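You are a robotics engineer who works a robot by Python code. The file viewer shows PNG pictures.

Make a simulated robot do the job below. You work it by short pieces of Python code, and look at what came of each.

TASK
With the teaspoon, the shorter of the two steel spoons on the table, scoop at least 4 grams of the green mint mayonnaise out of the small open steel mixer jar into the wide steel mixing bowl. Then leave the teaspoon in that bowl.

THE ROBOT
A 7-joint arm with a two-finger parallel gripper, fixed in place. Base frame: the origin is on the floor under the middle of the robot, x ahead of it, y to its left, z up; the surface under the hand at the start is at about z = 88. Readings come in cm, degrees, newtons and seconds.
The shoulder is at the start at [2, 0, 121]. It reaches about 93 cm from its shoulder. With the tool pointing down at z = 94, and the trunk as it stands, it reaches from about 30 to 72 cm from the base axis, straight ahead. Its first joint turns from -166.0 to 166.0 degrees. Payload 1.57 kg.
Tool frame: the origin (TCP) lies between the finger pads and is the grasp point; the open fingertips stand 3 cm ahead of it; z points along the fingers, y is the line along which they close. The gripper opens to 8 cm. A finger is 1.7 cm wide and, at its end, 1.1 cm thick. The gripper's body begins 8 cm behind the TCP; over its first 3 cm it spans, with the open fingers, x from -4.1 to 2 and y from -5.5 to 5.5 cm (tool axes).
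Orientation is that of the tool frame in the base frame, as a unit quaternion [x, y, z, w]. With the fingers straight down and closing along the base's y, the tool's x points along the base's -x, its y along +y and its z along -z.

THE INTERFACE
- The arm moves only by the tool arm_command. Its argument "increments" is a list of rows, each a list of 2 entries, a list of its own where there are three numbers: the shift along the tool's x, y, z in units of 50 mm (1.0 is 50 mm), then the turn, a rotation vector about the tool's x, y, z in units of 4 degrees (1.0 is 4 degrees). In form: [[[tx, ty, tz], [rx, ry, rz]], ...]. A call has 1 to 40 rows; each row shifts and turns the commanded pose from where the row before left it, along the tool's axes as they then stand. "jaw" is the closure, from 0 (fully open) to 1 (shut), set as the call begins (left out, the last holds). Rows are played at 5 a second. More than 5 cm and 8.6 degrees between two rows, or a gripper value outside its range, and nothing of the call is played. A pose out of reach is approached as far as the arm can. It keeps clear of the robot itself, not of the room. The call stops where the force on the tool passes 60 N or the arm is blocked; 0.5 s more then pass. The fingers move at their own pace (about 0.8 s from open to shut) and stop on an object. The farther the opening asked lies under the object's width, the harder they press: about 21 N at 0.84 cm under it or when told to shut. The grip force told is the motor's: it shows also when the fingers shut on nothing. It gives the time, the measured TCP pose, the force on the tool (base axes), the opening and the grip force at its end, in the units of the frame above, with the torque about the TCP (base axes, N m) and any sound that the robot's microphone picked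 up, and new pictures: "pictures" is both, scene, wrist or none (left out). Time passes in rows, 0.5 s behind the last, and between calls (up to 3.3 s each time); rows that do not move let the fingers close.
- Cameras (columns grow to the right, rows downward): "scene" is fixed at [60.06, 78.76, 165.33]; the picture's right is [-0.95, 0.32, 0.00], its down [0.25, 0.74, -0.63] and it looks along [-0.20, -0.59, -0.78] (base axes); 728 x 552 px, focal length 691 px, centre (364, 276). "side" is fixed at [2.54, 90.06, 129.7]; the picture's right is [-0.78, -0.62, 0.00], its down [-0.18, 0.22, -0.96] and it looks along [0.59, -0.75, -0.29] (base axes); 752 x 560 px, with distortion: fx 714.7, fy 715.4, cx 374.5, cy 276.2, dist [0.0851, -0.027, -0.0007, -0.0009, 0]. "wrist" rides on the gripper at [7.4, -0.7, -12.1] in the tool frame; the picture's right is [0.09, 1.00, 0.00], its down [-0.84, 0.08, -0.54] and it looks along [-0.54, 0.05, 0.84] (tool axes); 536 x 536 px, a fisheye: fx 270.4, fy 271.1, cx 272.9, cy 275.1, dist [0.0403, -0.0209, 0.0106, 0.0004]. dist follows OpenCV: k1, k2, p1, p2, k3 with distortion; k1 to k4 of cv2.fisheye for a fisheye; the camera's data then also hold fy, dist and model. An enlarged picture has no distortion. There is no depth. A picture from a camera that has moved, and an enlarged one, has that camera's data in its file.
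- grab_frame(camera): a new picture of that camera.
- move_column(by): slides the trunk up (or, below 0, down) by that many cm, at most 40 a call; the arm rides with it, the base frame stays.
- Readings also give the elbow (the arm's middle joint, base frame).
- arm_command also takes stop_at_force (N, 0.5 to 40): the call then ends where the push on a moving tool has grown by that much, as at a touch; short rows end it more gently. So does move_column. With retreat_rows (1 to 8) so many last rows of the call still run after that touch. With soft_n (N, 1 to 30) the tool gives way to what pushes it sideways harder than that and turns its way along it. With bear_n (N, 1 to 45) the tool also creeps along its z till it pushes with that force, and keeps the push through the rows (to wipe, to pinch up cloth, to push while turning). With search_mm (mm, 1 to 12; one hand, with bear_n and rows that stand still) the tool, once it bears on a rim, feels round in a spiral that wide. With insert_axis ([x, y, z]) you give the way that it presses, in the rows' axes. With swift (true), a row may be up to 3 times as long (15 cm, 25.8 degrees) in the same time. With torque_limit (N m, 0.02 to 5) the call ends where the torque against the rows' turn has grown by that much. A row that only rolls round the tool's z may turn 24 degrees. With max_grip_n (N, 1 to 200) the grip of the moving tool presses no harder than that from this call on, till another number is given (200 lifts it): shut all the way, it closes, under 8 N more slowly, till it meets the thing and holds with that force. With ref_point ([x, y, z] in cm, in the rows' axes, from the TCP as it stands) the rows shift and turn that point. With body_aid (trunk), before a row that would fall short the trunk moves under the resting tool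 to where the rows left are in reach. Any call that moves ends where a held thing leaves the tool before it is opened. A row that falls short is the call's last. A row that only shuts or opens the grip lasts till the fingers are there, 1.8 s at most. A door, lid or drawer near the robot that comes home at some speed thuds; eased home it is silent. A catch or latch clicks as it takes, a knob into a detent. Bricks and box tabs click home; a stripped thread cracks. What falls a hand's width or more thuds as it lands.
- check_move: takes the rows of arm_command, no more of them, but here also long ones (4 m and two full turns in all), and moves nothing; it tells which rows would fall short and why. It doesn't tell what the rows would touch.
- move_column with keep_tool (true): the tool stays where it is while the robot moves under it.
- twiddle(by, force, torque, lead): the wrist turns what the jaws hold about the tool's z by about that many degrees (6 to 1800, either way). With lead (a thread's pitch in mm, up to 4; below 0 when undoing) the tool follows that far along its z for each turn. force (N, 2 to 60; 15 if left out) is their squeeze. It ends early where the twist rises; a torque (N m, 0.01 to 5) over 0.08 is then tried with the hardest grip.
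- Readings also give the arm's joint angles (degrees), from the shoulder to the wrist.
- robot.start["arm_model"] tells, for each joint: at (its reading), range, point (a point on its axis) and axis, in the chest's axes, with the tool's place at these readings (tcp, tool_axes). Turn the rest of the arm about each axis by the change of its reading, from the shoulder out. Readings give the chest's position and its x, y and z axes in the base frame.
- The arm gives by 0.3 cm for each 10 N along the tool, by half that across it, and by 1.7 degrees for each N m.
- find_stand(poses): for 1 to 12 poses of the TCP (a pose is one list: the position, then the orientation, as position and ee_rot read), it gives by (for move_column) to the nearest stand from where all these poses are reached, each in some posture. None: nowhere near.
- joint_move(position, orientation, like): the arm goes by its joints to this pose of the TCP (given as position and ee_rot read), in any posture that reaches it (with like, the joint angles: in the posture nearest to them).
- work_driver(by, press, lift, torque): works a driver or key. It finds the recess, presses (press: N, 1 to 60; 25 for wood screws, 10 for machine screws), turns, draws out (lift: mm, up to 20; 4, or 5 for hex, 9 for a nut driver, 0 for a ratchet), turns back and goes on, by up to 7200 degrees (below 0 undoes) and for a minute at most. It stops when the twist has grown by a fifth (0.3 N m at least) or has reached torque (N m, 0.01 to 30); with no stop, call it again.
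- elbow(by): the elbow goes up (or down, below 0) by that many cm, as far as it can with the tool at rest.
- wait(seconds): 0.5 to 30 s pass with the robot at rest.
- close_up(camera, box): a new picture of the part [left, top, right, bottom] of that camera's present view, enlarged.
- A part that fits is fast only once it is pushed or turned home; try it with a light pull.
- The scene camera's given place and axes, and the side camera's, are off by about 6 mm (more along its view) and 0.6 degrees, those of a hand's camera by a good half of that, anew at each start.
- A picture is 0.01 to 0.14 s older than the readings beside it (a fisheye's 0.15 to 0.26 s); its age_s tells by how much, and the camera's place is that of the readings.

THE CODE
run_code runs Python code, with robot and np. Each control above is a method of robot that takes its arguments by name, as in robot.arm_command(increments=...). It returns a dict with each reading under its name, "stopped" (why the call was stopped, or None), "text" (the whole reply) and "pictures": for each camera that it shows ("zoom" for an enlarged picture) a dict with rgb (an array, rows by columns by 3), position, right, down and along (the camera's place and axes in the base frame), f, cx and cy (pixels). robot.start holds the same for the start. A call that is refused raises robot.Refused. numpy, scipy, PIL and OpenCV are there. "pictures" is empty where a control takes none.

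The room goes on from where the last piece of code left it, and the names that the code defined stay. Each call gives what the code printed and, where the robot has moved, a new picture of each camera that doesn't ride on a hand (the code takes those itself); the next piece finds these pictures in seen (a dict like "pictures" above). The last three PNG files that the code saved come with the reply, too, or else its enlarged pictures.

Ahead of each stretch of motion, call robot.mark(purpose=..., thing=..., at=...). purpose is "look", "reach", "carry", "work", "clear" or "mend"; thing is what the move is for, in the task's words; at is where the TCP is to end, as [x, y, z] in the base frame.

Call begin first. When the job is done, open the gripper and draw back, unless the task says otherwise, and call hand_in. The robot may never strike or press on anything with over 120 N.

Request:
begin()

```text
The code runs in /workdir/runs/start0.
t: 0.0
position: [27.75, 42.58, 126.81]
ee_rot: [0.0, 1.0, -0.001, 0.0]
force: [-0.3, 0.0, -0.7]
wrist_torque: [0.02, 0.01, 0.0]
gripper_width: 8.02
grip_force: 0.1
joint angles: [-52.7, 20.7, 8.3, 82.3, -3.0, 77.2, 61.1]
elbow: [11.27, 12.94, 153.36]
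trunk travel left (down, up): [-39.0, 9.0]
chest position: [-0.06, -0.12, 121.08]
chest axes: [[1.0, 0.0004, 0.0], [-0.0004, 1.0, 0.0], [0.0, 0.0, 1.0]]
at 0 s; pictures: scene, side
```

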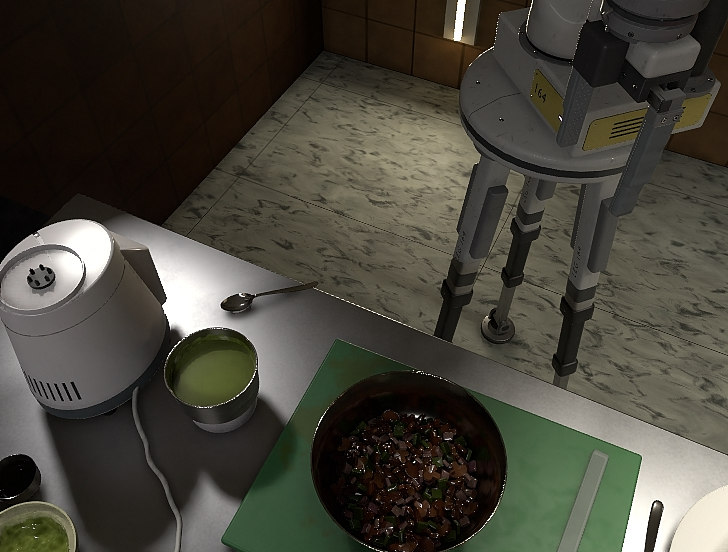

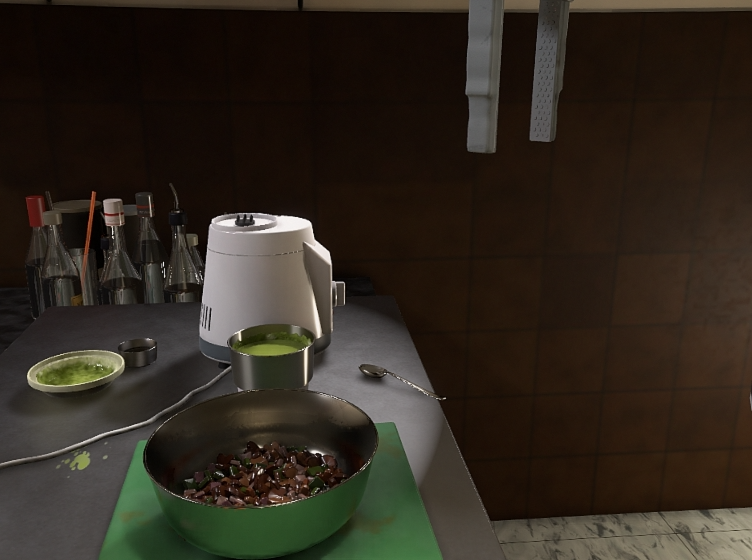

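```python
from PIL import Image
print(robot.start.keys())
print(robot.start['arm_model'])
for k,v in robot.start['pictures'].items():
    print(k,{a:b for a,b in v.items() if a!='rgb'})
def save(p,n):
    Image.fromarray(p['rgb']).save(n)
z1=robot.close_up(camera='scene',box=[200,250,340,350])['pictures']['zoom']
z2=robot.close_up(camera='side',box=[340,335,460,425])['pictures']['zoom']
w0=robot.grab_frame(camera='wrist')['pictures']['wrist']
save(z1,'z1.png');save(z2,'z2.png');save(w0,'w0.png')
for v in (z1,z2,w0): print({a:b for a,b in v.items() if a!='rgb'}, v['rgb'].shape)
```

```text
dict_keys(['stopped', 'text', 't', 'position', 'ee_rot', 'force', 'wrist_torque', 'gripper_width', 'grip_force', 'joint angles', 'elbow', 'trunk travel left (down, up)', 'chest position', 'chest axes', 'pictures', 'arm_model'])
{'at': [-52.67, 20.71, 8.33, 82.27, -3.01, 77.23, 61.11], 'range': [[-164.0, 164.0], [-84.0, 118.0], [-147.0, 147.0], [2.0, 147.0], [-164.0, 164.0], [-115.0, 115.0], [-172.0, 172.0]], 'point': [[2.0, 0.0, -14.0], [2.0, 0.0, 0.0], [4.32, 3.04, 10.1], [11.25, 12.94, 32.48], [16.89, 22.81, 33.4], [27.78, 42.55, 28.29], [27.78, 42.56, 21.29]], 'axis': [[0.0, 0.0, -1.0], [-0.7952, 0.6064, 0.0], [0.2145, 0.2812, 0.9354], [-0.8689, 0.4923, 0.0512], [0.4708, 0.8541, -0.221], [-0.8757, 0.4828, 0.0], [0.0, 0.0001, -1.0]], 'slides': [False, False, False, False, False, False, False], 'tcp': [27.78, 42.56, 5.79], 'tool_axes': [[-1.0, -0.0003, 0.0], [-0.0003, 1.0, 0.0001], [0.0, 0.0001, -1.0]]}
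scene {'position': array([ 60.06,  78.76, 165.33]), 'right': array([-0.9476,  0.3195,  0.    ]), 'down': array([ 0.2493,  0.7392, -0.6257]), 'along': array([-0.1999, -0.5929, -0.7801]), 'f': 690.6, 'cx': 364.0, 'cy': 276.0, 'age_s': 0.061}
wrist {'position': array([ 20.39,  41.81, 138.76]), 'right': array([-9.250e-02,  9.957e-01,  5.000e-04]), 'down': array([0.8368, 0.0776, 0.5419]), 'along': array([ 0.5396,  0.0506, -0.8405]), 'f': 270.4, 'cx': 272.9, 'cy': 275.1, 'fy': 271.1, 'dist': array([ 0.0403, -0.0209,  0.0106,  0.0004]), 'model': 'fisheye', 'age_s': 0.191}
side {'position': array([  2.54,  90.06, 129.7 ]), 'right': array([-0.7844, -0.6202,  0.    ]), 'down': array([-0.1774,  0.2244, -0.9582]), 'along': array([ 0.5943, -0.7516, -0.286 ]), 'f': 714.7, 'cx': 374.5, 'cy': 276.2, 'fy': 715.4, 'dist': array([ 0.0851, -0.027 , -0.0007, -0.0009,  0.    ]), 'model': 'radial', 'age_s': 0.064}
{'position': array([ 60.06,  78.76, 165.33]), 'right': array([-0.9476,  0.3195,  0.    ]), 'down': array([ 0.2493,  0.7392, -0.6257]), 'along': array([-0.1999, -0.5929, -0.7801]), 'f': 3591.1, 'cx': 852.8, 'cy': 151.2, 'age_s': 0.061} (552, 728, 3)
{'position': array([  2.54,  90.06, 129.7 ]), 'right': array([-0.7844, -0.6202,  0.    ]), 'down': array([-0.1774,  0.2244, -0.9582]), 'along': array([ 0.5943, -0.7516, -0.286 ]), 'f': 4477.6, 'cx': 216.4, 'cy': -367.5, 'age_s': 0.064} (561, 752, 3)
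{'position': array([ 20.39,  41.81, 138.76]), 'right': array([-9.250e-02,  9.957e-01,  5.000e-04]), 'down': array([0.8368, 0.0776, 0.5419]), 'along': array([ 0.5396,  0.0506, -0.8405]), 'f': 270.4, 'cx': 272.9, 'cy': 275.1, 'fy': 271.1, 'dist': array([ 0.0403, -0.0209,  0.0106,  0.0004]), 'model': 'fisheye', 'age_s': 0.191} (536, 536, 3)
at 0 s; pictures: z1.png, z2.png, w0.png
```

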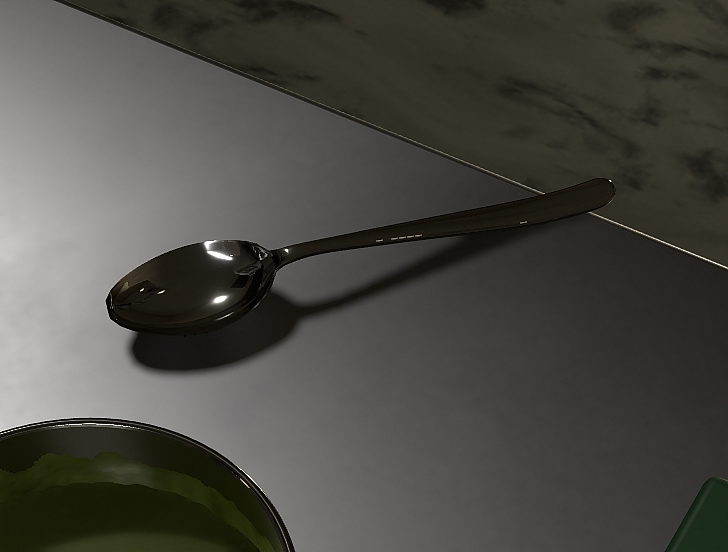

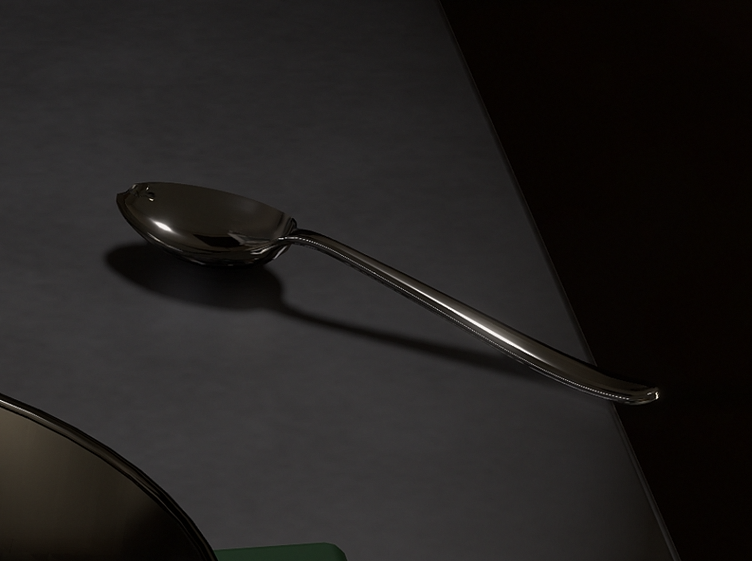

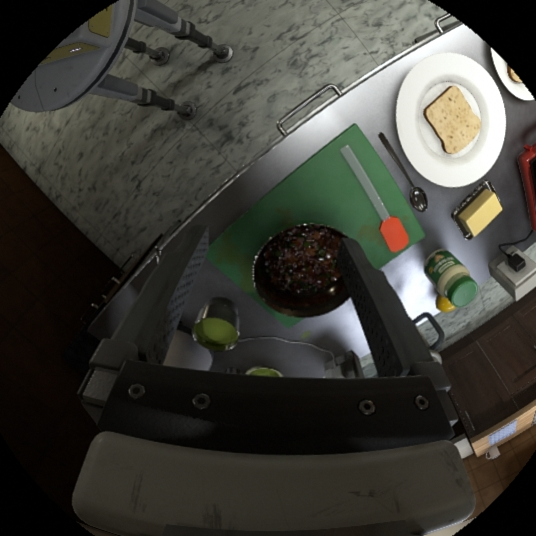

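```python
import cv2
from scipy.spatial.transform import Rotation as Rot
np.set_printoptions(precision=3,suppress=True)
def ray(p,u,v):
    fx=p['f'];fy=p.get('fy',fx)
    K=np.array([[fx,0,p['cx']],[0,fy,p['cy']],[0,0,1.]])
    m=p.get('model')
    pt=np.array([[[u,v]]],float)
    if m=='fisheye': x,y=cv2.fisheye.undistortPoints(pt,K,np.array(p['dist'],float))[0,0]
    elif m=='radial': x,y=cv2.undistortPoints(pt,K,np.array(p['dist'],float))[0,0]
    else: x,y=(u-p['cx'])/fx,(v-p['cy'])/fy
    d=np.array(p['along'])+x*np.array(p['right'])+y*np.array(p['down'])
    return np.array(p['position'],float),d/np.linalg.norm(d)
def proj(p,P):
    P=np.atleast_2d(np.array(P,float))-np.array(p['position'])
    C=np.stack([P@np.array(p['right']),P@np.array(p['down']),P@np.array(p['along'])],1)
    fx=p['f'];fy=p.get('fy',fx)
    K=np.array([[fx,0,p['cx']],[0,fy,p['cy']],[0,0,1.]])
    m=p.get('model')
    if m=='fisheye': return cv2.fisheye.projectPoints(C[None],np.zeros(3),np.zeros(3),K,np.array(p['dist'],float))[0][0]
    if m=='radial': return cv2.projectPoints(C,np.zeros(3),np.zeros(3),K,np.array(p['dist'],float))[0][:,0]
    return np.stack([C[:,0]/C[:,2]*fx+p['cx'],C[:,1]/C[:,2]*fy+p['cy']],1)
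def onz(p,u,v,z):
    o,d=ray(p,u,v); return o+d*(z-o[2])/d[2]
def tri(*obs):
    A=np.zeros((3,3));b=np.zeros(3);rs=[ray(*o) for o in obs]
    for o,d in rs:
        M=np.eye(3)-np.outer(d,d);A+=M;b+=M@o
    P=np.linalg.solve(A,b)
    return P,[round(float(np.linalg.norm(np.cross(P-o,d))),2) for o,d in rs]
S0=robot.start['pictures']['scene'];D0=robot.start['pictures']['side']
print('tip',tri((z1,107,303),(z2,118,196)))
print('neck',tri((z1,280,258),(z2,297,236)))
print('end',tri((z1,614,189),(z2,659,393)))
a=onz(w0,381,133,88.5);b=onz(w0,424,211,88.5);print(a,b,np.linalg.norm(a-b))
print('board corner',tri((S0,337,339),(D0,394,423)))
z3=robot.close_up(camera='scene',box=[140,315,290,440])['pictures']['zoom']
z4=robot.close_up(camera='side',box=[205,310,335,410])['pictures']['zoom']
z5=robot.close_up(camera='wrist',box=[170,200,370,370])['pictures']['zoom']
save(z3,'z3.png');save(z4,'z4.png');save(z5,'z5.png')
```

```text
tip (array([60.791, 19.808, 89.519]), [0.07, 0.07])
neck (array([56.077, 19.738, 89.718]), [0.14, 0.14])
end (array([46.914, 19.599, 88.764]), [0.13, 0.13])
[20.007 61.726 88.5  ] [33.592 75.326 88.5  ] 19.22261298621865
board corner (array([47.309, 29.913, 89.478]), [0.1, 0.1])
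at 0 s; pictures: z3.png, z4.png, z5.png
```

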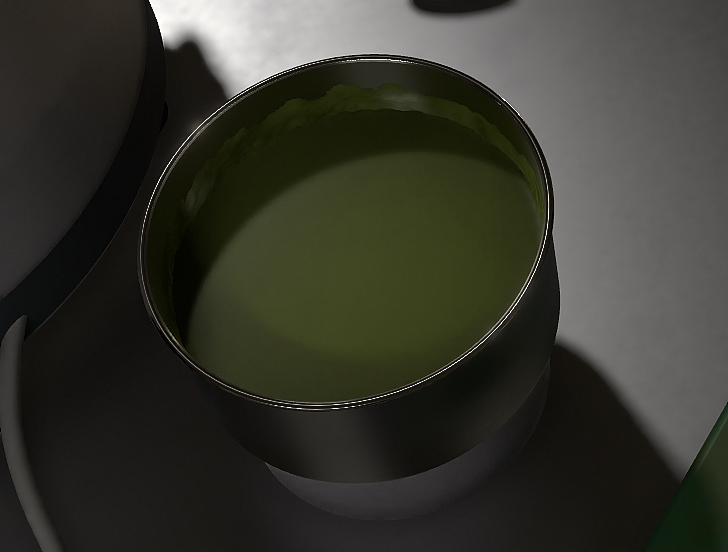

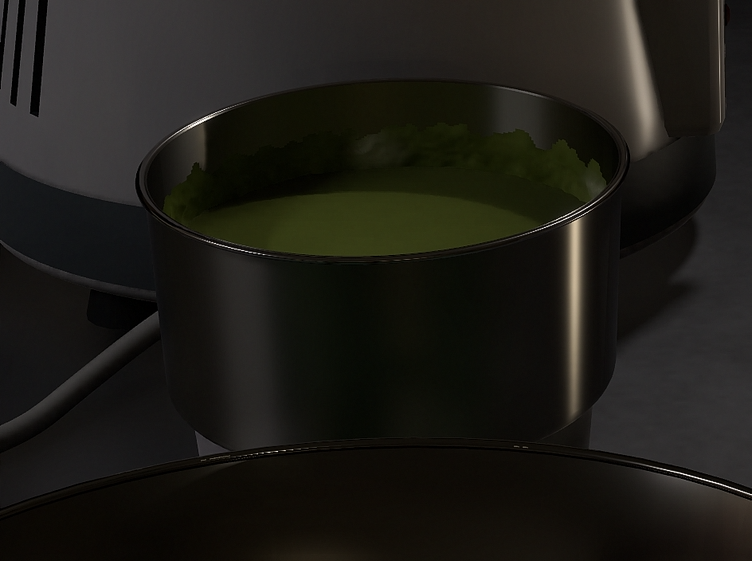

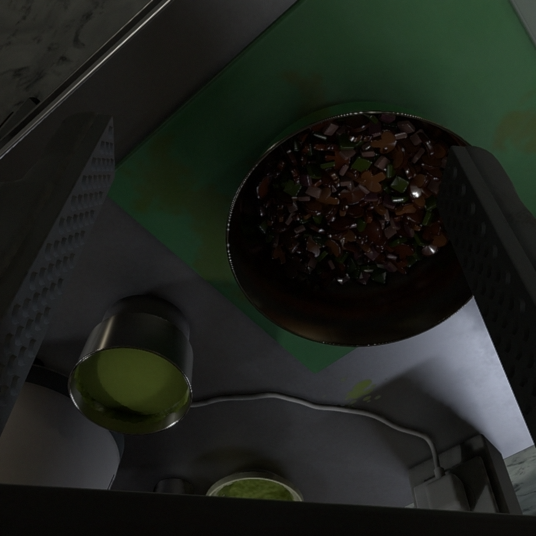

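```python
from scipy.optimize import least_squares
def fitcirc(obs,x0):
    def res(x):
        r=[]
        for p,pts in obs:
            t=np.linspace(0,2*np.pi,1441)
            C=np.stack([x[0]+x[3]*np.cos(t),x[1]+x[3]*np.sin(t),x[2]+0*t],1)
            for u,v in pts:
                o,d=ray(p,u,v)
                q=C-o
                dist=np.linalg.norm(np.cross(q,d),axis=1)
                P=onz(p,u,v,x[2]);s=np.sign(np.hypot(P[0]-x[0],P[1]-x[1])-x[3])
                r.append(s*dist.min())
        return np.array(r)
    s=least_squares(res,x0,diff_step=1e-3);return s.x,np.abs(s.fun).max()
j3=[(139,258),(373,55),(553,205),(310,410),(200,124),(500,95),(480,346),(190,365)]
j4=[(136,183),(420,79),(630,155),(340,262),(200,116),(560,99),(560,226),(200,243)]
j5=[(69,384),(192,396),(125,347),(138,433)]
print('jar',fitcirc([(z3,j3),(z4,j4)],[64,33,98,5]))
print('jar3',fitcirc([(z3,j3),(z4,j4),(z5,j5)],[64,33,98,5]))
b0=[(311,460),(410,371),(507,462),(345,392),(480,404),(335,523),(480,531)]
b1=[(143,455),(379,438),(270,389),(255,507),(180,413),(340,399),(340,487),(180,497)]
b5=[(227,240),(365,112),(350,346),(270,317),(440,323),(270,148)]
print('bowl',fitcirc([(S0,b0),(D0,b1)],[46,48,98,11]))
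print('bowl3',fitcirc([(S0,b0),(D0,b1),(z5,b5)],[46,48,98,11]))
z6=robot.close_up(camera='scene',box=[290,360,530,552])['pictures']['zoom']
z7=robot.close_up(camera='side',box=[130,370,400,560])['pictures']['zoom']
def bright(p,n,g=0.55):
    Image.fromarray((255*(p['rgb']/255.)**g).astype(np.uint8)).save(n)
bright(z6,'z6.png');bright(z7,'z7.png');bright(z3,'z3b.png')
```

```text
jar (array([63.359, 33.688, 97.11 ,  5.342]), np.float64(0.16812670099697907))
jar3 (array([63.487, 33.52 , 97.085,  5.327]), np.float64(0.4498000396747732))
bowl (array([45.877, 51.29 , 97.382, 10.183]), np.float64(0.17374122921057203))
bowl3 (array([46.042, 51.191, 97.401, 10.241]), np.float64(0.4296413187966593))
at 0 s; pictures: z6.png, z7.png, z3b.png
```

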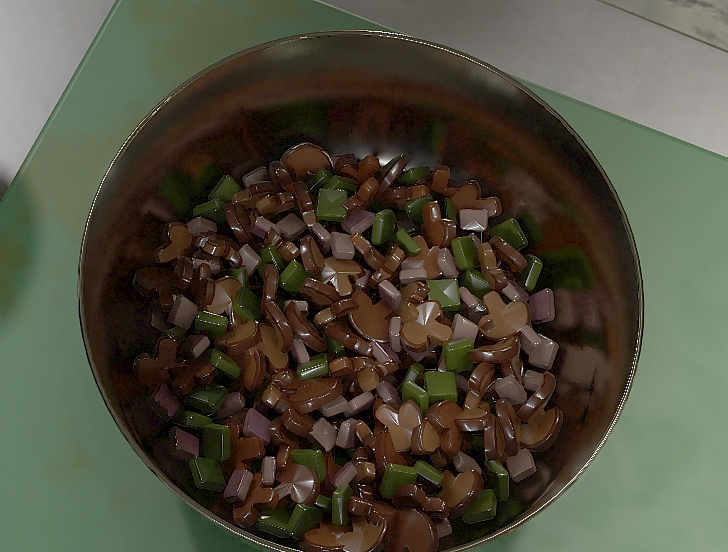

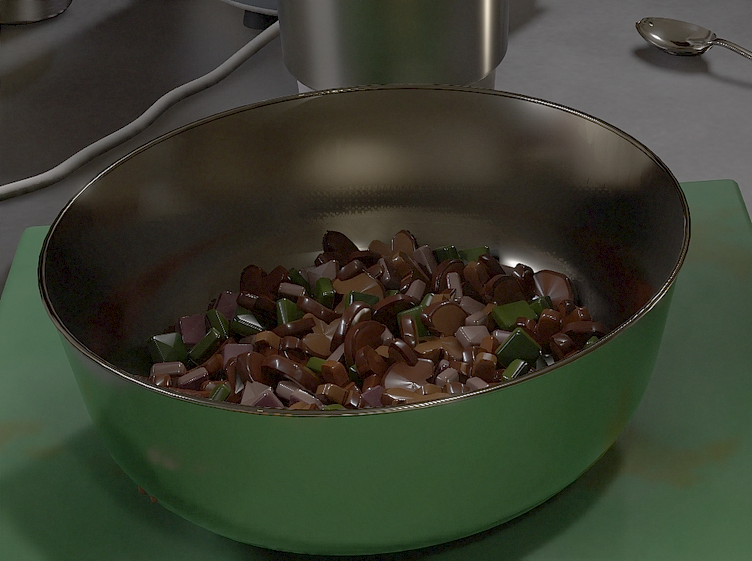

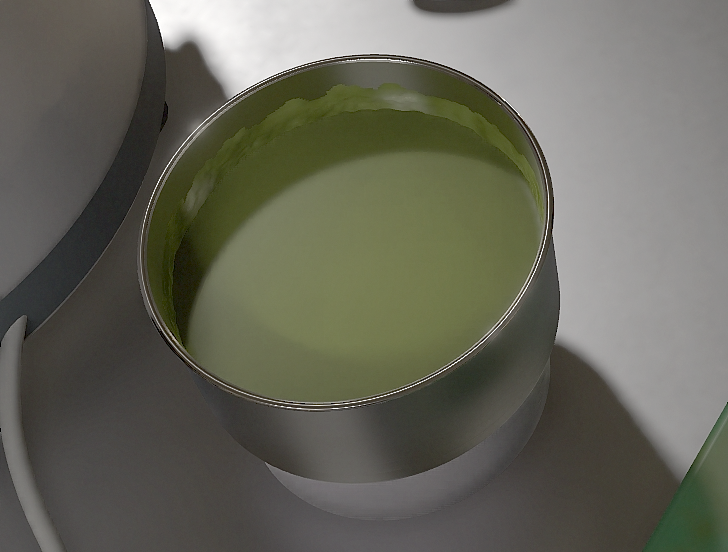

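```python
def oncyl(p,u,v,c,r,far=True):
    o,d=ray(p,u,v);oo=o[:2]-c;dd=d[:2]
    a=dd@dd;b=2*oo@dd;cc=oo@oo-r*r;s=np.sqrt(b*b-4*a*cc)
    t=(-b+(s if far else -s))/2/a;return o+t*d
JC=np.array([63.36,33.69])
print('level',oncyl(z3,380,109,JC,5.05),oncyl(z4,420,165,JC,5.05))
print('steel bottom',oncyl(z3,350,483,JC,5.1,False),oncyl(z4,230,447,JC,5.1,False))
print('foot',oncyl(z3,380,520,JC,4.4,False))
print('mixer top',tri((S0,40,274),(D0,245,217)))
print('knob',onz(D0,345,292,96))
# contents
print('mush',tri((z6,306,158),(z7,339,243)))
print('green',tri((z6,508,233),(z7,518,347)), tri((z6,331,203),(z7,514,316)))
print('board',tri((S0,221,541),(D0,139,441)))
# table edge
for uv in [(60,0),(546,193),(590,213),(727,268)]: print('edge scene',onz(z1,*uv,88.1))
for uv in [(441,0),(596,360),(680,560)]: print('edge side',onz(z2,*uv,88.1))
za=robot.close_up(camera='scene',box=[210,255,330,345])['pictures']['zoom']
zb=robot.close_up(camera='side',box=[340,335,460,425])['pictures']['zoom']
def crop(p,box,k,n,g=0.5):
    im=Image.fromarray((255*(p['rgb']/255.)**g).astype(np.uint8)).crop(box)
    im=im.resize((im.width*k,im.height*k),Image.LANCZOS);im.save(n)
crop(za,(40,130,690,380),2,'za.png');crop(zb,(90,150,690,430),2,'zb.png')
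zc=robot.close_up(camera='scene',box=[0,190,330,440])['pictures']['zoom'];bright(zc,'zc.png',0.6)
```

```text
level [61.963 28.837 94.679] [66.328 29.604 95.166]
steel bottom [65.044 38.504 92.355] [62.805 38.76  92.491]
foot [64.724 37.873 88.758]
mixer top (array([ 77.681,  24.434, 108.876]), [0.24, 0.24])
knob [70.865 10.95  96.   ]
mush (array([47.188, 48.646, 96.89 ]), [2.46, 2.46])
green (array([39.66 , 50.916, 95.401]), [0.13, 0.13]) (array([44.775, 45.912, 91.961]), [0.04, 0.04])
board (array([66.806, 50.682, 89.646]), [0.23, 0.23])
edge scene [59.937  7.595 88.1  ]
edge scene [48.678 18.772 88.1  ]
edge scene [47.73  19.821 88.1  ]
edge scene [44.758 22.795 88.1  ]
edge side [64.19   2.867 88.1  ]
edge side [49.536 17.752 88.1  ]
edge side [43.441 24.002 88.1  ]
at 0 s; pictures: za.png, zb.png, zc.png
```

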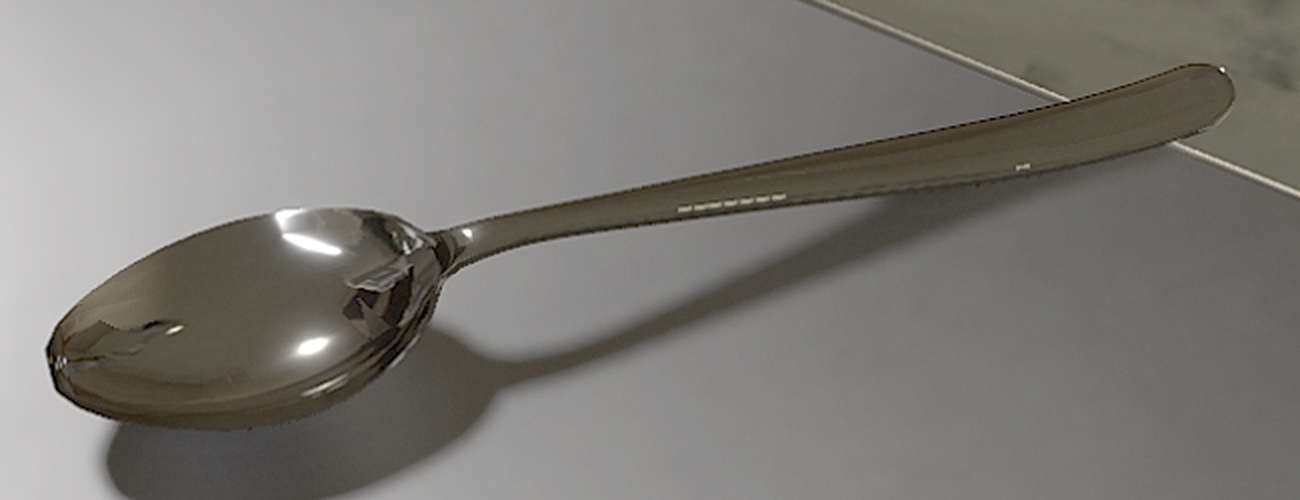

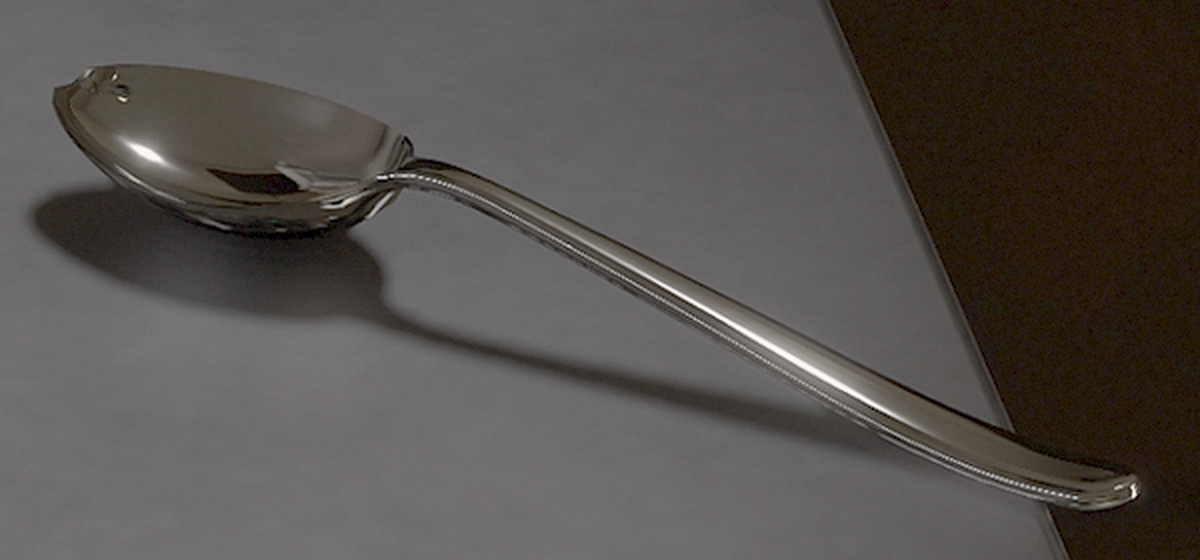

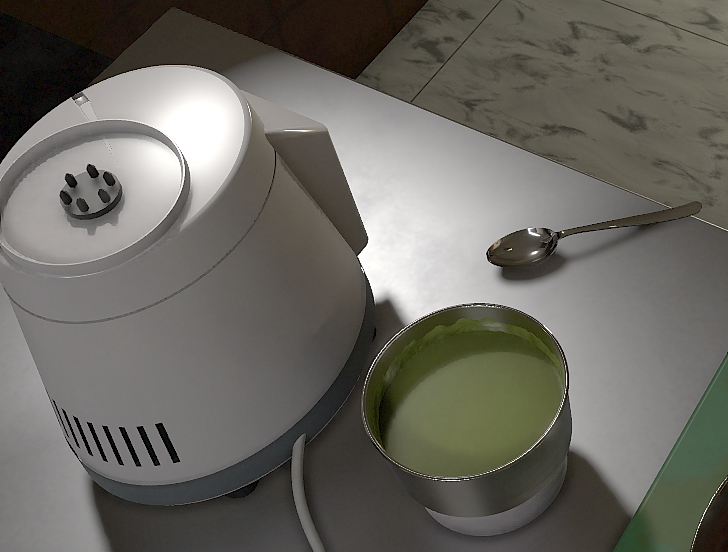

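```python
def A(u,v): return (za,40+u/2,130+v/2)
def B(u,v): return (zb,90+u/2,150+v/2)
tip=tri(A(47,358),B(62,85));neck=tri(A(452,250),B(405,168));end=tri(A(1233,88),B(1136,483))
print(tip,neck,end)
def onplane(ob,P0,n):
    o,d=ray(*ob);return o+d*((P0-o)@n)/(d@n)
ax=tip[0]-end[0];ax[2]=0;ax/=np.linalg.norm(ax);nn=np.array([-ax[1],ax[0],0]);print(ax)
for uv in [(47,358),(452,250),(500,234),(600,215),(700,197),(800,179),(900,162),(1000,143),(1100,121),(1170,103),(1233,88)]:
    print('A',uv,onplane(A(*uv),tip[0],nn))
for uv in [(62,85),(405,168),(450,173),(520,205),(600,245),(700,297),(800,352),(900,405),(1000,452),(1070,477),(1136,483)]:
    print('B',uv,onplane(B(*uv),tip[0],nn))
# widths
for (a,b,z) in [((500,217),(500,250),89.8),((700,177),(700,213),89.3),((900,139),(900,188),88.9),((1000,118),(1000,171),88.7),((1100,93),(1100,153),88.6),((1170,72),(1170,138),88.6),((290,208),(215,420),89.55)]:
    p,q=onz(*A(*a),z),onz(*A(*b),z);print(p,q,(q-p)@nn)
print('bowl rim pts')
for uv in [(70,313),(130,266),(200,230),(290,208),(360,208),(420,228),(430,290),(390,350),(320,395),(230,415),(150,412),(80,393)]:
    print(onz(*A(*uv),89.58))
# table height from the edge
for z in (87.5,88,88.5):
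    a,b=onz(z1,60,0,z),onz(z1,727,268,z);c=onz(z2,596,360,z);e=(b-a)/np.linalg.norm(b-a);print(z,np.cross(e,c-a)[2])
print('shadow',tri(A(505,372),B(385,316)))
```

```text
(array([60.782, 19.799, 89.558]), [0.0, 0.0]) (array([56.096, 19.839, 89.812]), [0.11, 0.11]) (array([46.906, 19.642, 88.821]), [0.13, 0.13])
[1.    0.011 0.   ]
A (47, 358) [60.782 19.799 89.559]
A (452, 250) [56.138 19.746 89.536]
A (500, 234) [55.574 19.74  89.59 ]
A (600, 215) [54.426 19.727 89.447]
A (700, 197) [53.271 19.714 89.286]
A (800, 179) [52.107 19.701 89.123]
A (900, 162) [50.936 19.687 88.94 ]
A (1000, 143) [49.753 19.674 88.793]
A (1100, 121) [48.557 19.661 88.699]
A (1170, 103) [47.712 19.651 88.681]
A (1233, 88) [46.95  19.642 88.643]
B (62, 85) [60.784 19.799 89.556]
B (405, 168) [56.058 19.745 89.862]
B (450, 173) [55.459 19.739 89.97 ]
B (520, 205) [54.533 19.728 89.855]
B (600, 245) [53.486 19.716 89.687]
B (700, 297) [52.195 19.702 89.457]
B (800, 352) [50.922 19.687 89.195]
B (900, 405) [49.668 19.673 88.961]
B (1000, 452) [48.433 19.659 88.796]
B (1070, 477) [47.582 19.65  88.77 ]
B (1136, 483) [46.794 19.641 88.94 ]
[55.531 19.667 89.8  ] [55.638 20.125 89.8  ] 0.4563789561577865
[53.202 19.445 89.3  ] [53.328 19.948 89.3  ] 0.5022459215473363
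[50.845 19.332 88.9  ] [51.028 20.022 88.9  ] 0.6877860658986639
[49.643 19.248 88.7  ] [49.848 19.997 88.7  ] 0.746647108296337
[48.43  19.186 88.6  ] [48.669 20.036 88.6  ] 0.8476374931338613
[47.572 19.147 88.6  ] [47.841 20.084 88.6  ] 0.9339065328190774
[57.749 18.583 89.55 ] [59.176 21.237 89.55 ] 2.637383777469384
bowl rim pts
[60.413 19.276 89.58 ]
[59.64 18.84 89.58]
[58.784 18.589 89.58 ]
[57.75  18.607 89.58 ]
[56.996 18.861 89.58 ]
[56.414 19.358 89.58 ]
[56.502 20.254 89.58 ]
[57.115 20.934 89.58 ]
[57.993 21.295 89.58 ]
[59.003 21.245 89.58 ]
[59.84 20.92 89.58]
[60.527 20.412 89.58 ]
87.5 0.04839528781621194
88 0.16008691363570549
88.5 0.27177853945519015
shadow (array([55.822, 20.595, 88.41 ]), [0.15, 0.15])
at 0 s; pictures: none, as the robot has not moved
```

```python
f1=robot.close_up(camera='side',box=[440,60,590,172])['pictures']['zoom'];bright(f1,'f1.png',0.6)
f2=robot.close_up(camera='scene',box=[510,90,700,234])['pictures']['zoom'];bright(f2,'f2.png',0.6)
f3=robot.close_up(camera='wrist',box=[160,170,400,410])['pictures']['zoom'];bright(f3,'f3.png',0.5)
st=robot.start
R0=Rot.from_quat(st['ee_rot']);p0=np.array(st['position'])
pts=np.array([[sx*0.85,sy*yy,3] for sy in(1,-1) for yy in (4,5.1) for sx in (1,-1)])
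for p in (f1,f2,f3): print(np.c_[pts,proj(p,p0+R0.apply(pts))])
```

```text
[[  0.85    4.      3.    252.799 458.836]
 [ -0.85    4.      3.    144.423 449.617]
 [  0.85    5.1     3.    211.49  466.838]
 [ -0.85    5.1     3.    102.14  457.3  ]
 [  0.85   -4.      3.    515.799 407.885]
 [ -0.85   -4.      3.    414.323 400.579]
 [  0.85   -5.1     3.    547.523 401.739]
 [ -0.85   -5.1     3.    446.96  394.649]]
[[  0.85    4.      3.    403.223 436.175]
 [ -0.85    4.      3.    335.097 453.961]
 [  0.85    5.1     3.    430.306 470.554]
 [ -0.85    5.1     3.    361.565 488.746]
 [  0.85   -4.      3.    223.122 207.56 ]
 [ -0.85   -4.      3.    159.172 222.757]
 [  0.85   -5.1     3.    200.457 178.79 ]
 [ -0.85   -5.1     3.    137.044 193.675]]
[[  0.85    4.      3.    381.722 157.013]
 [ -0.85    4.      3.    369.943 203.916]
 [  0.85    5.1     3.    416.115 159.949]
 [ -0.85    5.1     3.    402.552 206.54 ]
 [  0.85   -4.      3.    124.11  135.028]
 [ -0.85   -4.      3.    126.084 184.296]
 [  0.85   -5.1     3.     87.625 131.915]
 [ -0.85   -5.1     3.     91.602 181.522]]
at 0 s; pictures: f1.png, f2.png, f3.png
```

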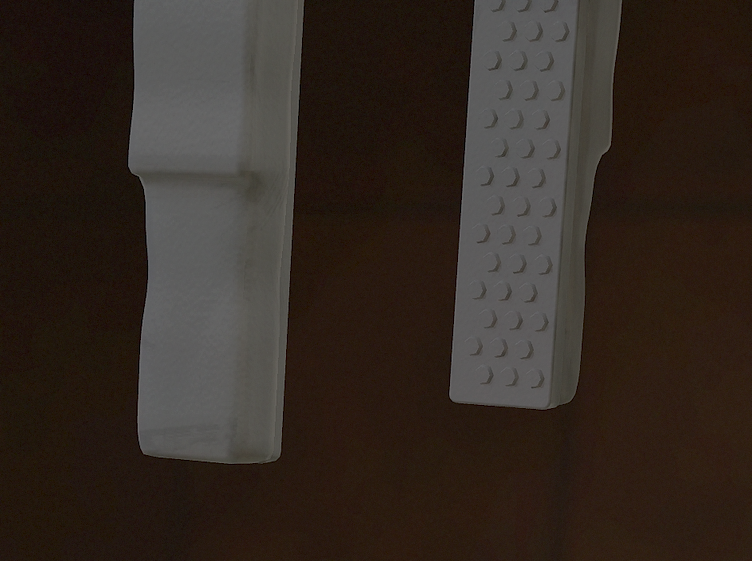

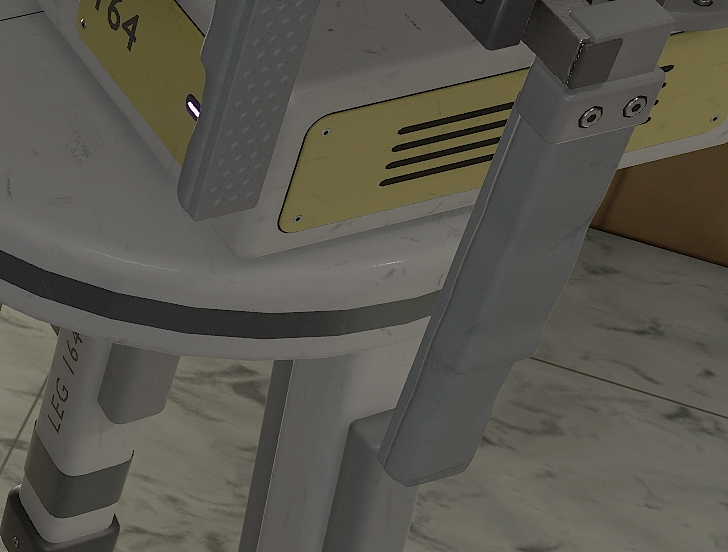

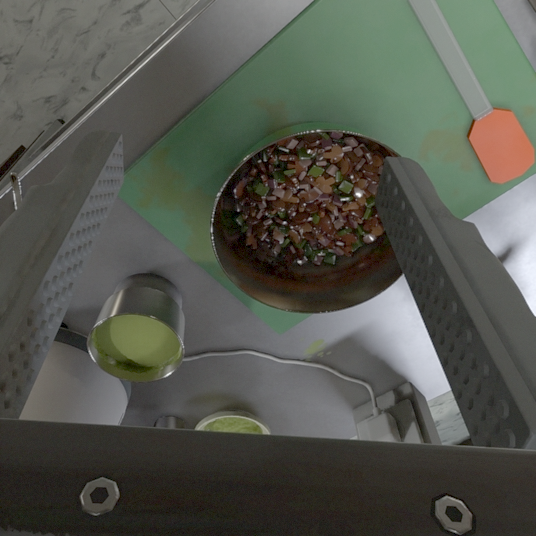

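```python
from scipy.spatial.transform import Slerp
RD=Rot.from_quat([0,1,0,0])
def Rz(a): return Rot.from_euler('z',a,degrees=True)
def Ry(a): return Rot.from_euler('y',a,degrees=True)
def Rx(a): return Rot.from_euler('x',a,degrees=True)
AL=25
cmd=[p0.copy(),R0]
def mkrows(poses,start=None):
    p,R=start if start else cmd
    rows=[]
    for q,S in poses:
        t=R.inv().apply(q-p)/5.;r=np.degrees((R.inv()*S).as_rotvec())/4.
        rows.append([t.tolist(),r.tolist()]);p,R=q,S
    return rows
def ease(s): return s*s*(3-2*s)
def line(q,S,n,start=None):
    p,R=start if start else cmd
    sl=Slerp([0,1],Rot.concatenate([R,S]))
    return [(p+(np.array(q)-p)*ease(i/n),sl(ease(i/n))) for i in range(1,n+1)]
last=None
def go(poses,**kw):
    global last
    rows=mkrows(poses)
    r=robot.arm_command(increments=rows,**kw);last=r
    if r['stopped']: cmd[0],cmd[1]=np.array(r['position']),Rot.from_quat(r['ee_rot'])
    else: cmd[0],cmd[1]=poses[-1][0].copy(),poses[-1][1]
    print(r['text'])
    print('err',np.array(r['position'])-poses[-1][0],np.degrees((Rot.from_quat(r['ee_rot'])*poses[-1][1].inv()).as_rotvec()))
    return r
RG=Rz(0.6)*Ry(-AL)*RD
corner=np.array([50.2,19.6,88.5])
PG=corner-RG.apply([0.85,0,3]);print(PG)
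# spoon bowl centre (rim plane) relative to the TCP, in spoon axes
offB=np.array([58.45+0.5,19.6,89.58])-PG
def spose(Bc,psi,th,roll=0):
    S=Rz(psi)*Ry(th)*Rx(roll)
    return np.array(Bc)-S.apply(offB),S*Ry(-AL)*RD
keys=[(PG,RG),spose([63.8,33.7,99],45,45),spose([63.8,33.7,94.5],45,45),spose([65.2,35.1,94.6],45,30),spose([64.5,34.5,100],45,0),spose([46.4,51.3,100],45,0),spose([46.4,51.3,96],45,45,80),spose([46.4,51.3,96],45,45,-80),spose([45,50,96],45,70,0),spose([48,53,93.5],45,15)]
for q,S in keys:
    print(q,robot.find_stand(poses=[list(q)+list(S.as_quat())])['text'])
pre=PG+np.array([-1,0,4.0])
print(robot.check_move(increments=mkrows(line(pre,RG,16)))['text'])
```

```text
[49.703 19.595 91.578]
[49.703 19.595 91.578] by: 0.0
[ 60.179  30.072 106.952] by: None
[ 60.179  30.072 102.452] by: None
[ 60.247  30.14  100.954] by: None
[ 57.965  27.957 101.998] by: 0.0
[ 39.865  44.757 101.998] by: 0.0
[ 43.339  45.455 102.781] by: -10.0
[ 40.562  48.243 102.788] by: -10.0
[ 44.095  49.088 105.373] by: None
[42.053 47.046 97.823] by: 0.0
every row is in reach
at 0 s; pictures: scene, side
```

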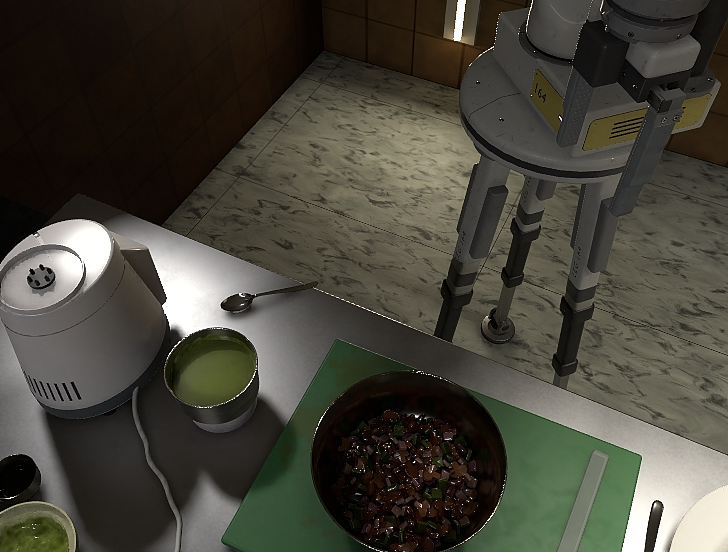

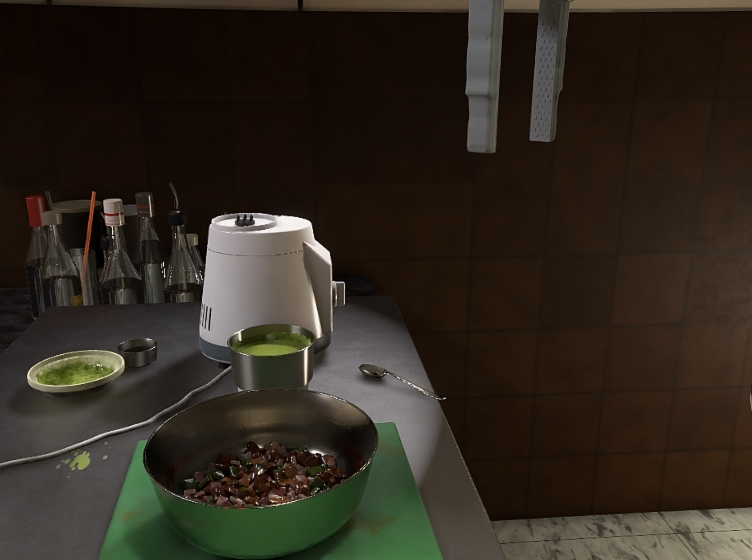

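```python
for q,S in keys[1:4]+keys[6:9]:
    w=q-22.5*S.apply([0,0,1])
    print(q,round(np.linalg.norm(w-[2,0,121]),1),robot.check_move(increments=mkrows(line(q,S,12)))['text'])
def setal(a,cx=50.2):
    global AL,RG,PG,offB
    AL=a;RG=Rz(0.6)*Ry(-AL)*RD
    PG=np.array([cx,19.6,88.5])-RG.apply([0.85,0,3])
    offB=np.array([58.95,19.6,89.58])-PG
for a in (35,40,45):
    setal(a)
    print('AL',a)
    for q,S in [(PG,RG),spose([63.8,33.7,99],35,45),spose([63.8,33.7,94.5],35,45),spose([65.2,35.1,94.0],35,40),spose([65.2,35.1,94.6],35,30),spose([45,50,96],45,70,0),spose([45,50,96],45,45,90)]:
        w=q-22.5*S.apply([0,0,1])
        print(q,round(np.linalg.norm(w-[2,0,121]),1),robot.find_stand(poses=[list(q)+list(S.as_quat())])['text'],robot.check_move(increments=mkrows(line(q,S,16)))['text'])
```

```text
[ 60.179  30.072 106.952] 73.2 would fall short: row 10, 11, 12 (row 10: the arm is stretched; short by 1.5 cm and 2.0 degrees; no clear posture reaches the last pose from here; it does with the tool turned by [21.0, -21.0, 0.0] degrees about the base axes; with body_aid the robot looks for a place from which the rows are in reach)
[ 60.179  30.072 102.452] 72.9 would fall short: row 10, 11, 12 (row 10: the arm is stretched; short by 0.9 cm and 1.0 degrees; no clear posture reaches the last pose from here; it does with the tool turned by [21.0, -21.0, 0.0] degrees about the base axes; with body_aid the robot looks for a place from which the rows are in reach)
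[ 60.247  30.14  100.954] 67.5 every row is in reach
[ 43.339  45.455 102.781] 60.4 every row is in reach
[ 40.562  48.243 102.788] 63.8 every row is in reach
[ 44.095  49.088 105.373] 80.5 would fall short: row 7, 8, 9, 10, 11, 12 (row 7: joint 6 at its end (1 is at the shoulder); short by 0.3 cm and 1.0 degrees; no clear posture reaches the last pose from here; with body_aid the robot looks for a place from which the rows are in reach)
AL 35
[49.176 19.589 91.445] 40.9 by: 0.0 every row is in reach
[ 59.225  30.483 107.23 ] 69.2 by: None every row is in reach
[ 59.225  30.483 102.73 ] 68.8 by: None every row is in reach
[ 60.055  31.484 101.712] 68.1 by: None every row is in reach
[ 59.036  30.771 101.102] 62.9 by: 0.0 every row is in reach
[ 43.883  48.868 105.823] 77.3 by: None would fall short: row 11, 12, 13, 14, 15 (row 11: joint 6 at its end (1 is at the shoulder); short by 1.3 cm and 3.0 degrees; no clear posture reaches the last pose from here; with body_aid the robot looks for a place from which the rows are in reach)
[ 41.426  43.789 102.904] 52.8 by: 0.0 every row is in reach
AL 40
[48.923 19.587 91.345] 39.8 by: 0.0 every row is in reach
[ 59.022  30.338 107.338] 67.1 by: None every row is in reach
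[ 59.022  30.338 102.838] 66.7 by: 0.0 every row is in reach
[ 59.845  31.334 101.797] 65.9 by: 0.0 every row is in reach
[ 58.817  30.614 101.142] 60.7 by: 0.0 every row is in reach
[ 43.757  48.738 106.026] 75.5 by: None would fall short: row 12, 13, 14, 15 (row 12: joint 6 at its end (1 is at the shoulder); short by 1.8 cm and 4.0 degrees; no clear posture reaches the last pose from here; it does with the tool turned by [21.0, -21.0, 0.0] degrees about the base axes; with body_aid the robot looks for a place from which the rows are in reach)
[ 41.227  43.732 103.081] 51.0 by: 0.0 every row is in reach
AL 45
[48.68  19.584 91.222] 38.9 by: 0.0 every row is in reach
[ 58.812  30.188 107.423] 64.9 by: 0.0 every row is in reach
[ 58.812  30.188 102.923] 64.5 by: 0.0 every row is in reach
[ 59.629  31.18  101.86 ] 63.7 by: 0.0 every row is in reach
[ 58.596  30.456 101.157] 58.5 by: 0.0 every row is in reach
[ 43.619  48.596 106.213] 73.7 by: None would fall short: row 13, 14, 15 (row 13: the arm is stretched; short by 1.6 cm and 3.0 degrees; no clear posture reaches the last pose from here; it does with the tool turned by [29.0, -1.0, -9.0] degrees about the base axes; with body_aid the robot looks for a place from which the rows are in reach)
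[ 41.018  43.696 103.251] 49.3 by: 0.0 every row is in reach
at 0 s; pictures: scene, side
```

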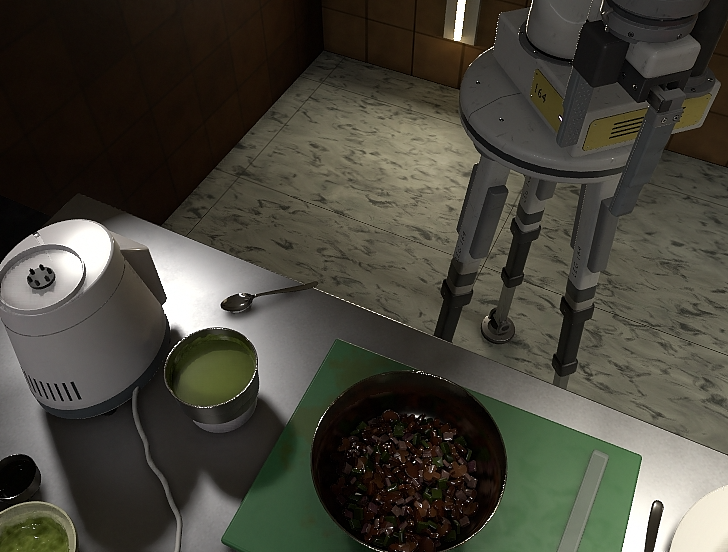

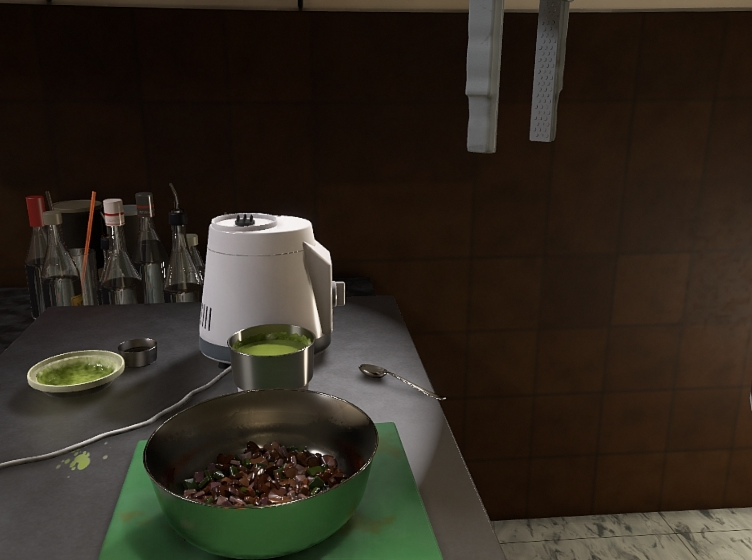

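```python
setal(40,50.4)
pre=PG+np.array([-1,0,3.5])
robot.mark(purpose='reach',thing='teaspoon',at=PG.tolist())
r=go(line(pre,RG,17),jaw=0.65)
g1=robot.close_up(camera='scene',box=[210,235,340,335])['pictures']['zoom'];bright(g1,'g1.png',0.6)
g2=robot.close_up(camera='side',box=[345,325,470,419])['pictures']['zoom'];bright(g2,'g2.png',0.5)
g3=robot.close_up(camera='wrist',box=[210,190,340,320])['pictures']['zoom'];bright(g3,'g3.png',0.6)
def tippts(r):
    h=r['gripper_width']/2
    pts=np.array([[sx*0.85,sy*yy,3] for sy in(1,-1) for yy in (h,h+1.1) for sx in (1,-1)])
    return pts,np.array(r['position'])+Rot.from_quat(r['ee_rot']).apply(pts)
pts,W=tippts(r)
for p in (g1,g2,g3): print(np.c_[pts,proj(p,W)])
```

```text
t: 4.0
position: [48.13, 19.65, 94.72]
ee_rot: [-0.005, 0.939, 0.001, 0.343]
force: [-0.1, -0.3, -0.6]
wrist_torque: [-0.03, -0.01, 0.04]
gripper_width: 2.81
grip_force: 0.1
joint angles: [-77.8, 63.5, -53.9, 125.5, -32.0, -26.4, 89.5]
elbow: [11.81, 31.95, 135.16]
joints allow a turn about the tool's z of: [270.0, -320.0]
trunk travel left (down, up): [-39.0, 9.0]
chest position: [-0.09, -0.1, 121.08]
chest axes: [[1.0, 0.0, 0.0003], [0.0, 1.0, -0.0002], [-0.0003, 0.0002, 1.0]]
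err [ 0.007  0.063 -0.125] [-0.088 -0.133 -0.022]
[[  0.85    1.405   3.    516.095 252.887]
 [ -0.85    1.405   3.    461.425 238.761]
 [  0.85    2.505   3.    528.566 286.334]
 [ -0.85    2.505   3.    473.663 272.517]
 [  0.85   -1.405   3.    485.007 169.512]
 [ -0.85   -1.405   3.    430.928 154.64 ]
 [  0.85   -2.505   3.    473.129 137.658]
 [ -0.85   -2.505   3.    419.28  122.511]]
[[  0.85    1.405   3.    464.229 297.195]
 [ -0.85    1.405   3.    414.395 234.167]
 [  0.85    2.505   3.    434.72  314.622]
 [ -0.85    2.505   3.    384.573 250.925]
 [  0.85   -1.405   3.    537.202 254.1  ]
 [ -0.85   -1.405   3.    488.156 192.72 ]
 [  0.85   -2.505   3.    564.863 237.765]
 [ -0.85   -2.505   3.    516.12  177.006]]
[[  0.85    1.405   3.    355.437 188.759]
 [ -0.85    1.405   3.    340.821 285.223]
 [  0.85    2.505   3.    426.132 194.648]
 [ -0.85    2.505   3.    407.826 290.482]
 [  0.85   -1.405   3.    172.584 173.527]
 [ -0.85   -1.405   3.    167.627 271.627]
 [  0.85   -2.505   3.    100.104 167.489]
 [ -0.85   -2.505   3.     99.022 266.242]]
at 4 s; pictures: scene, side, g1.png, g2.png, g3.png
```

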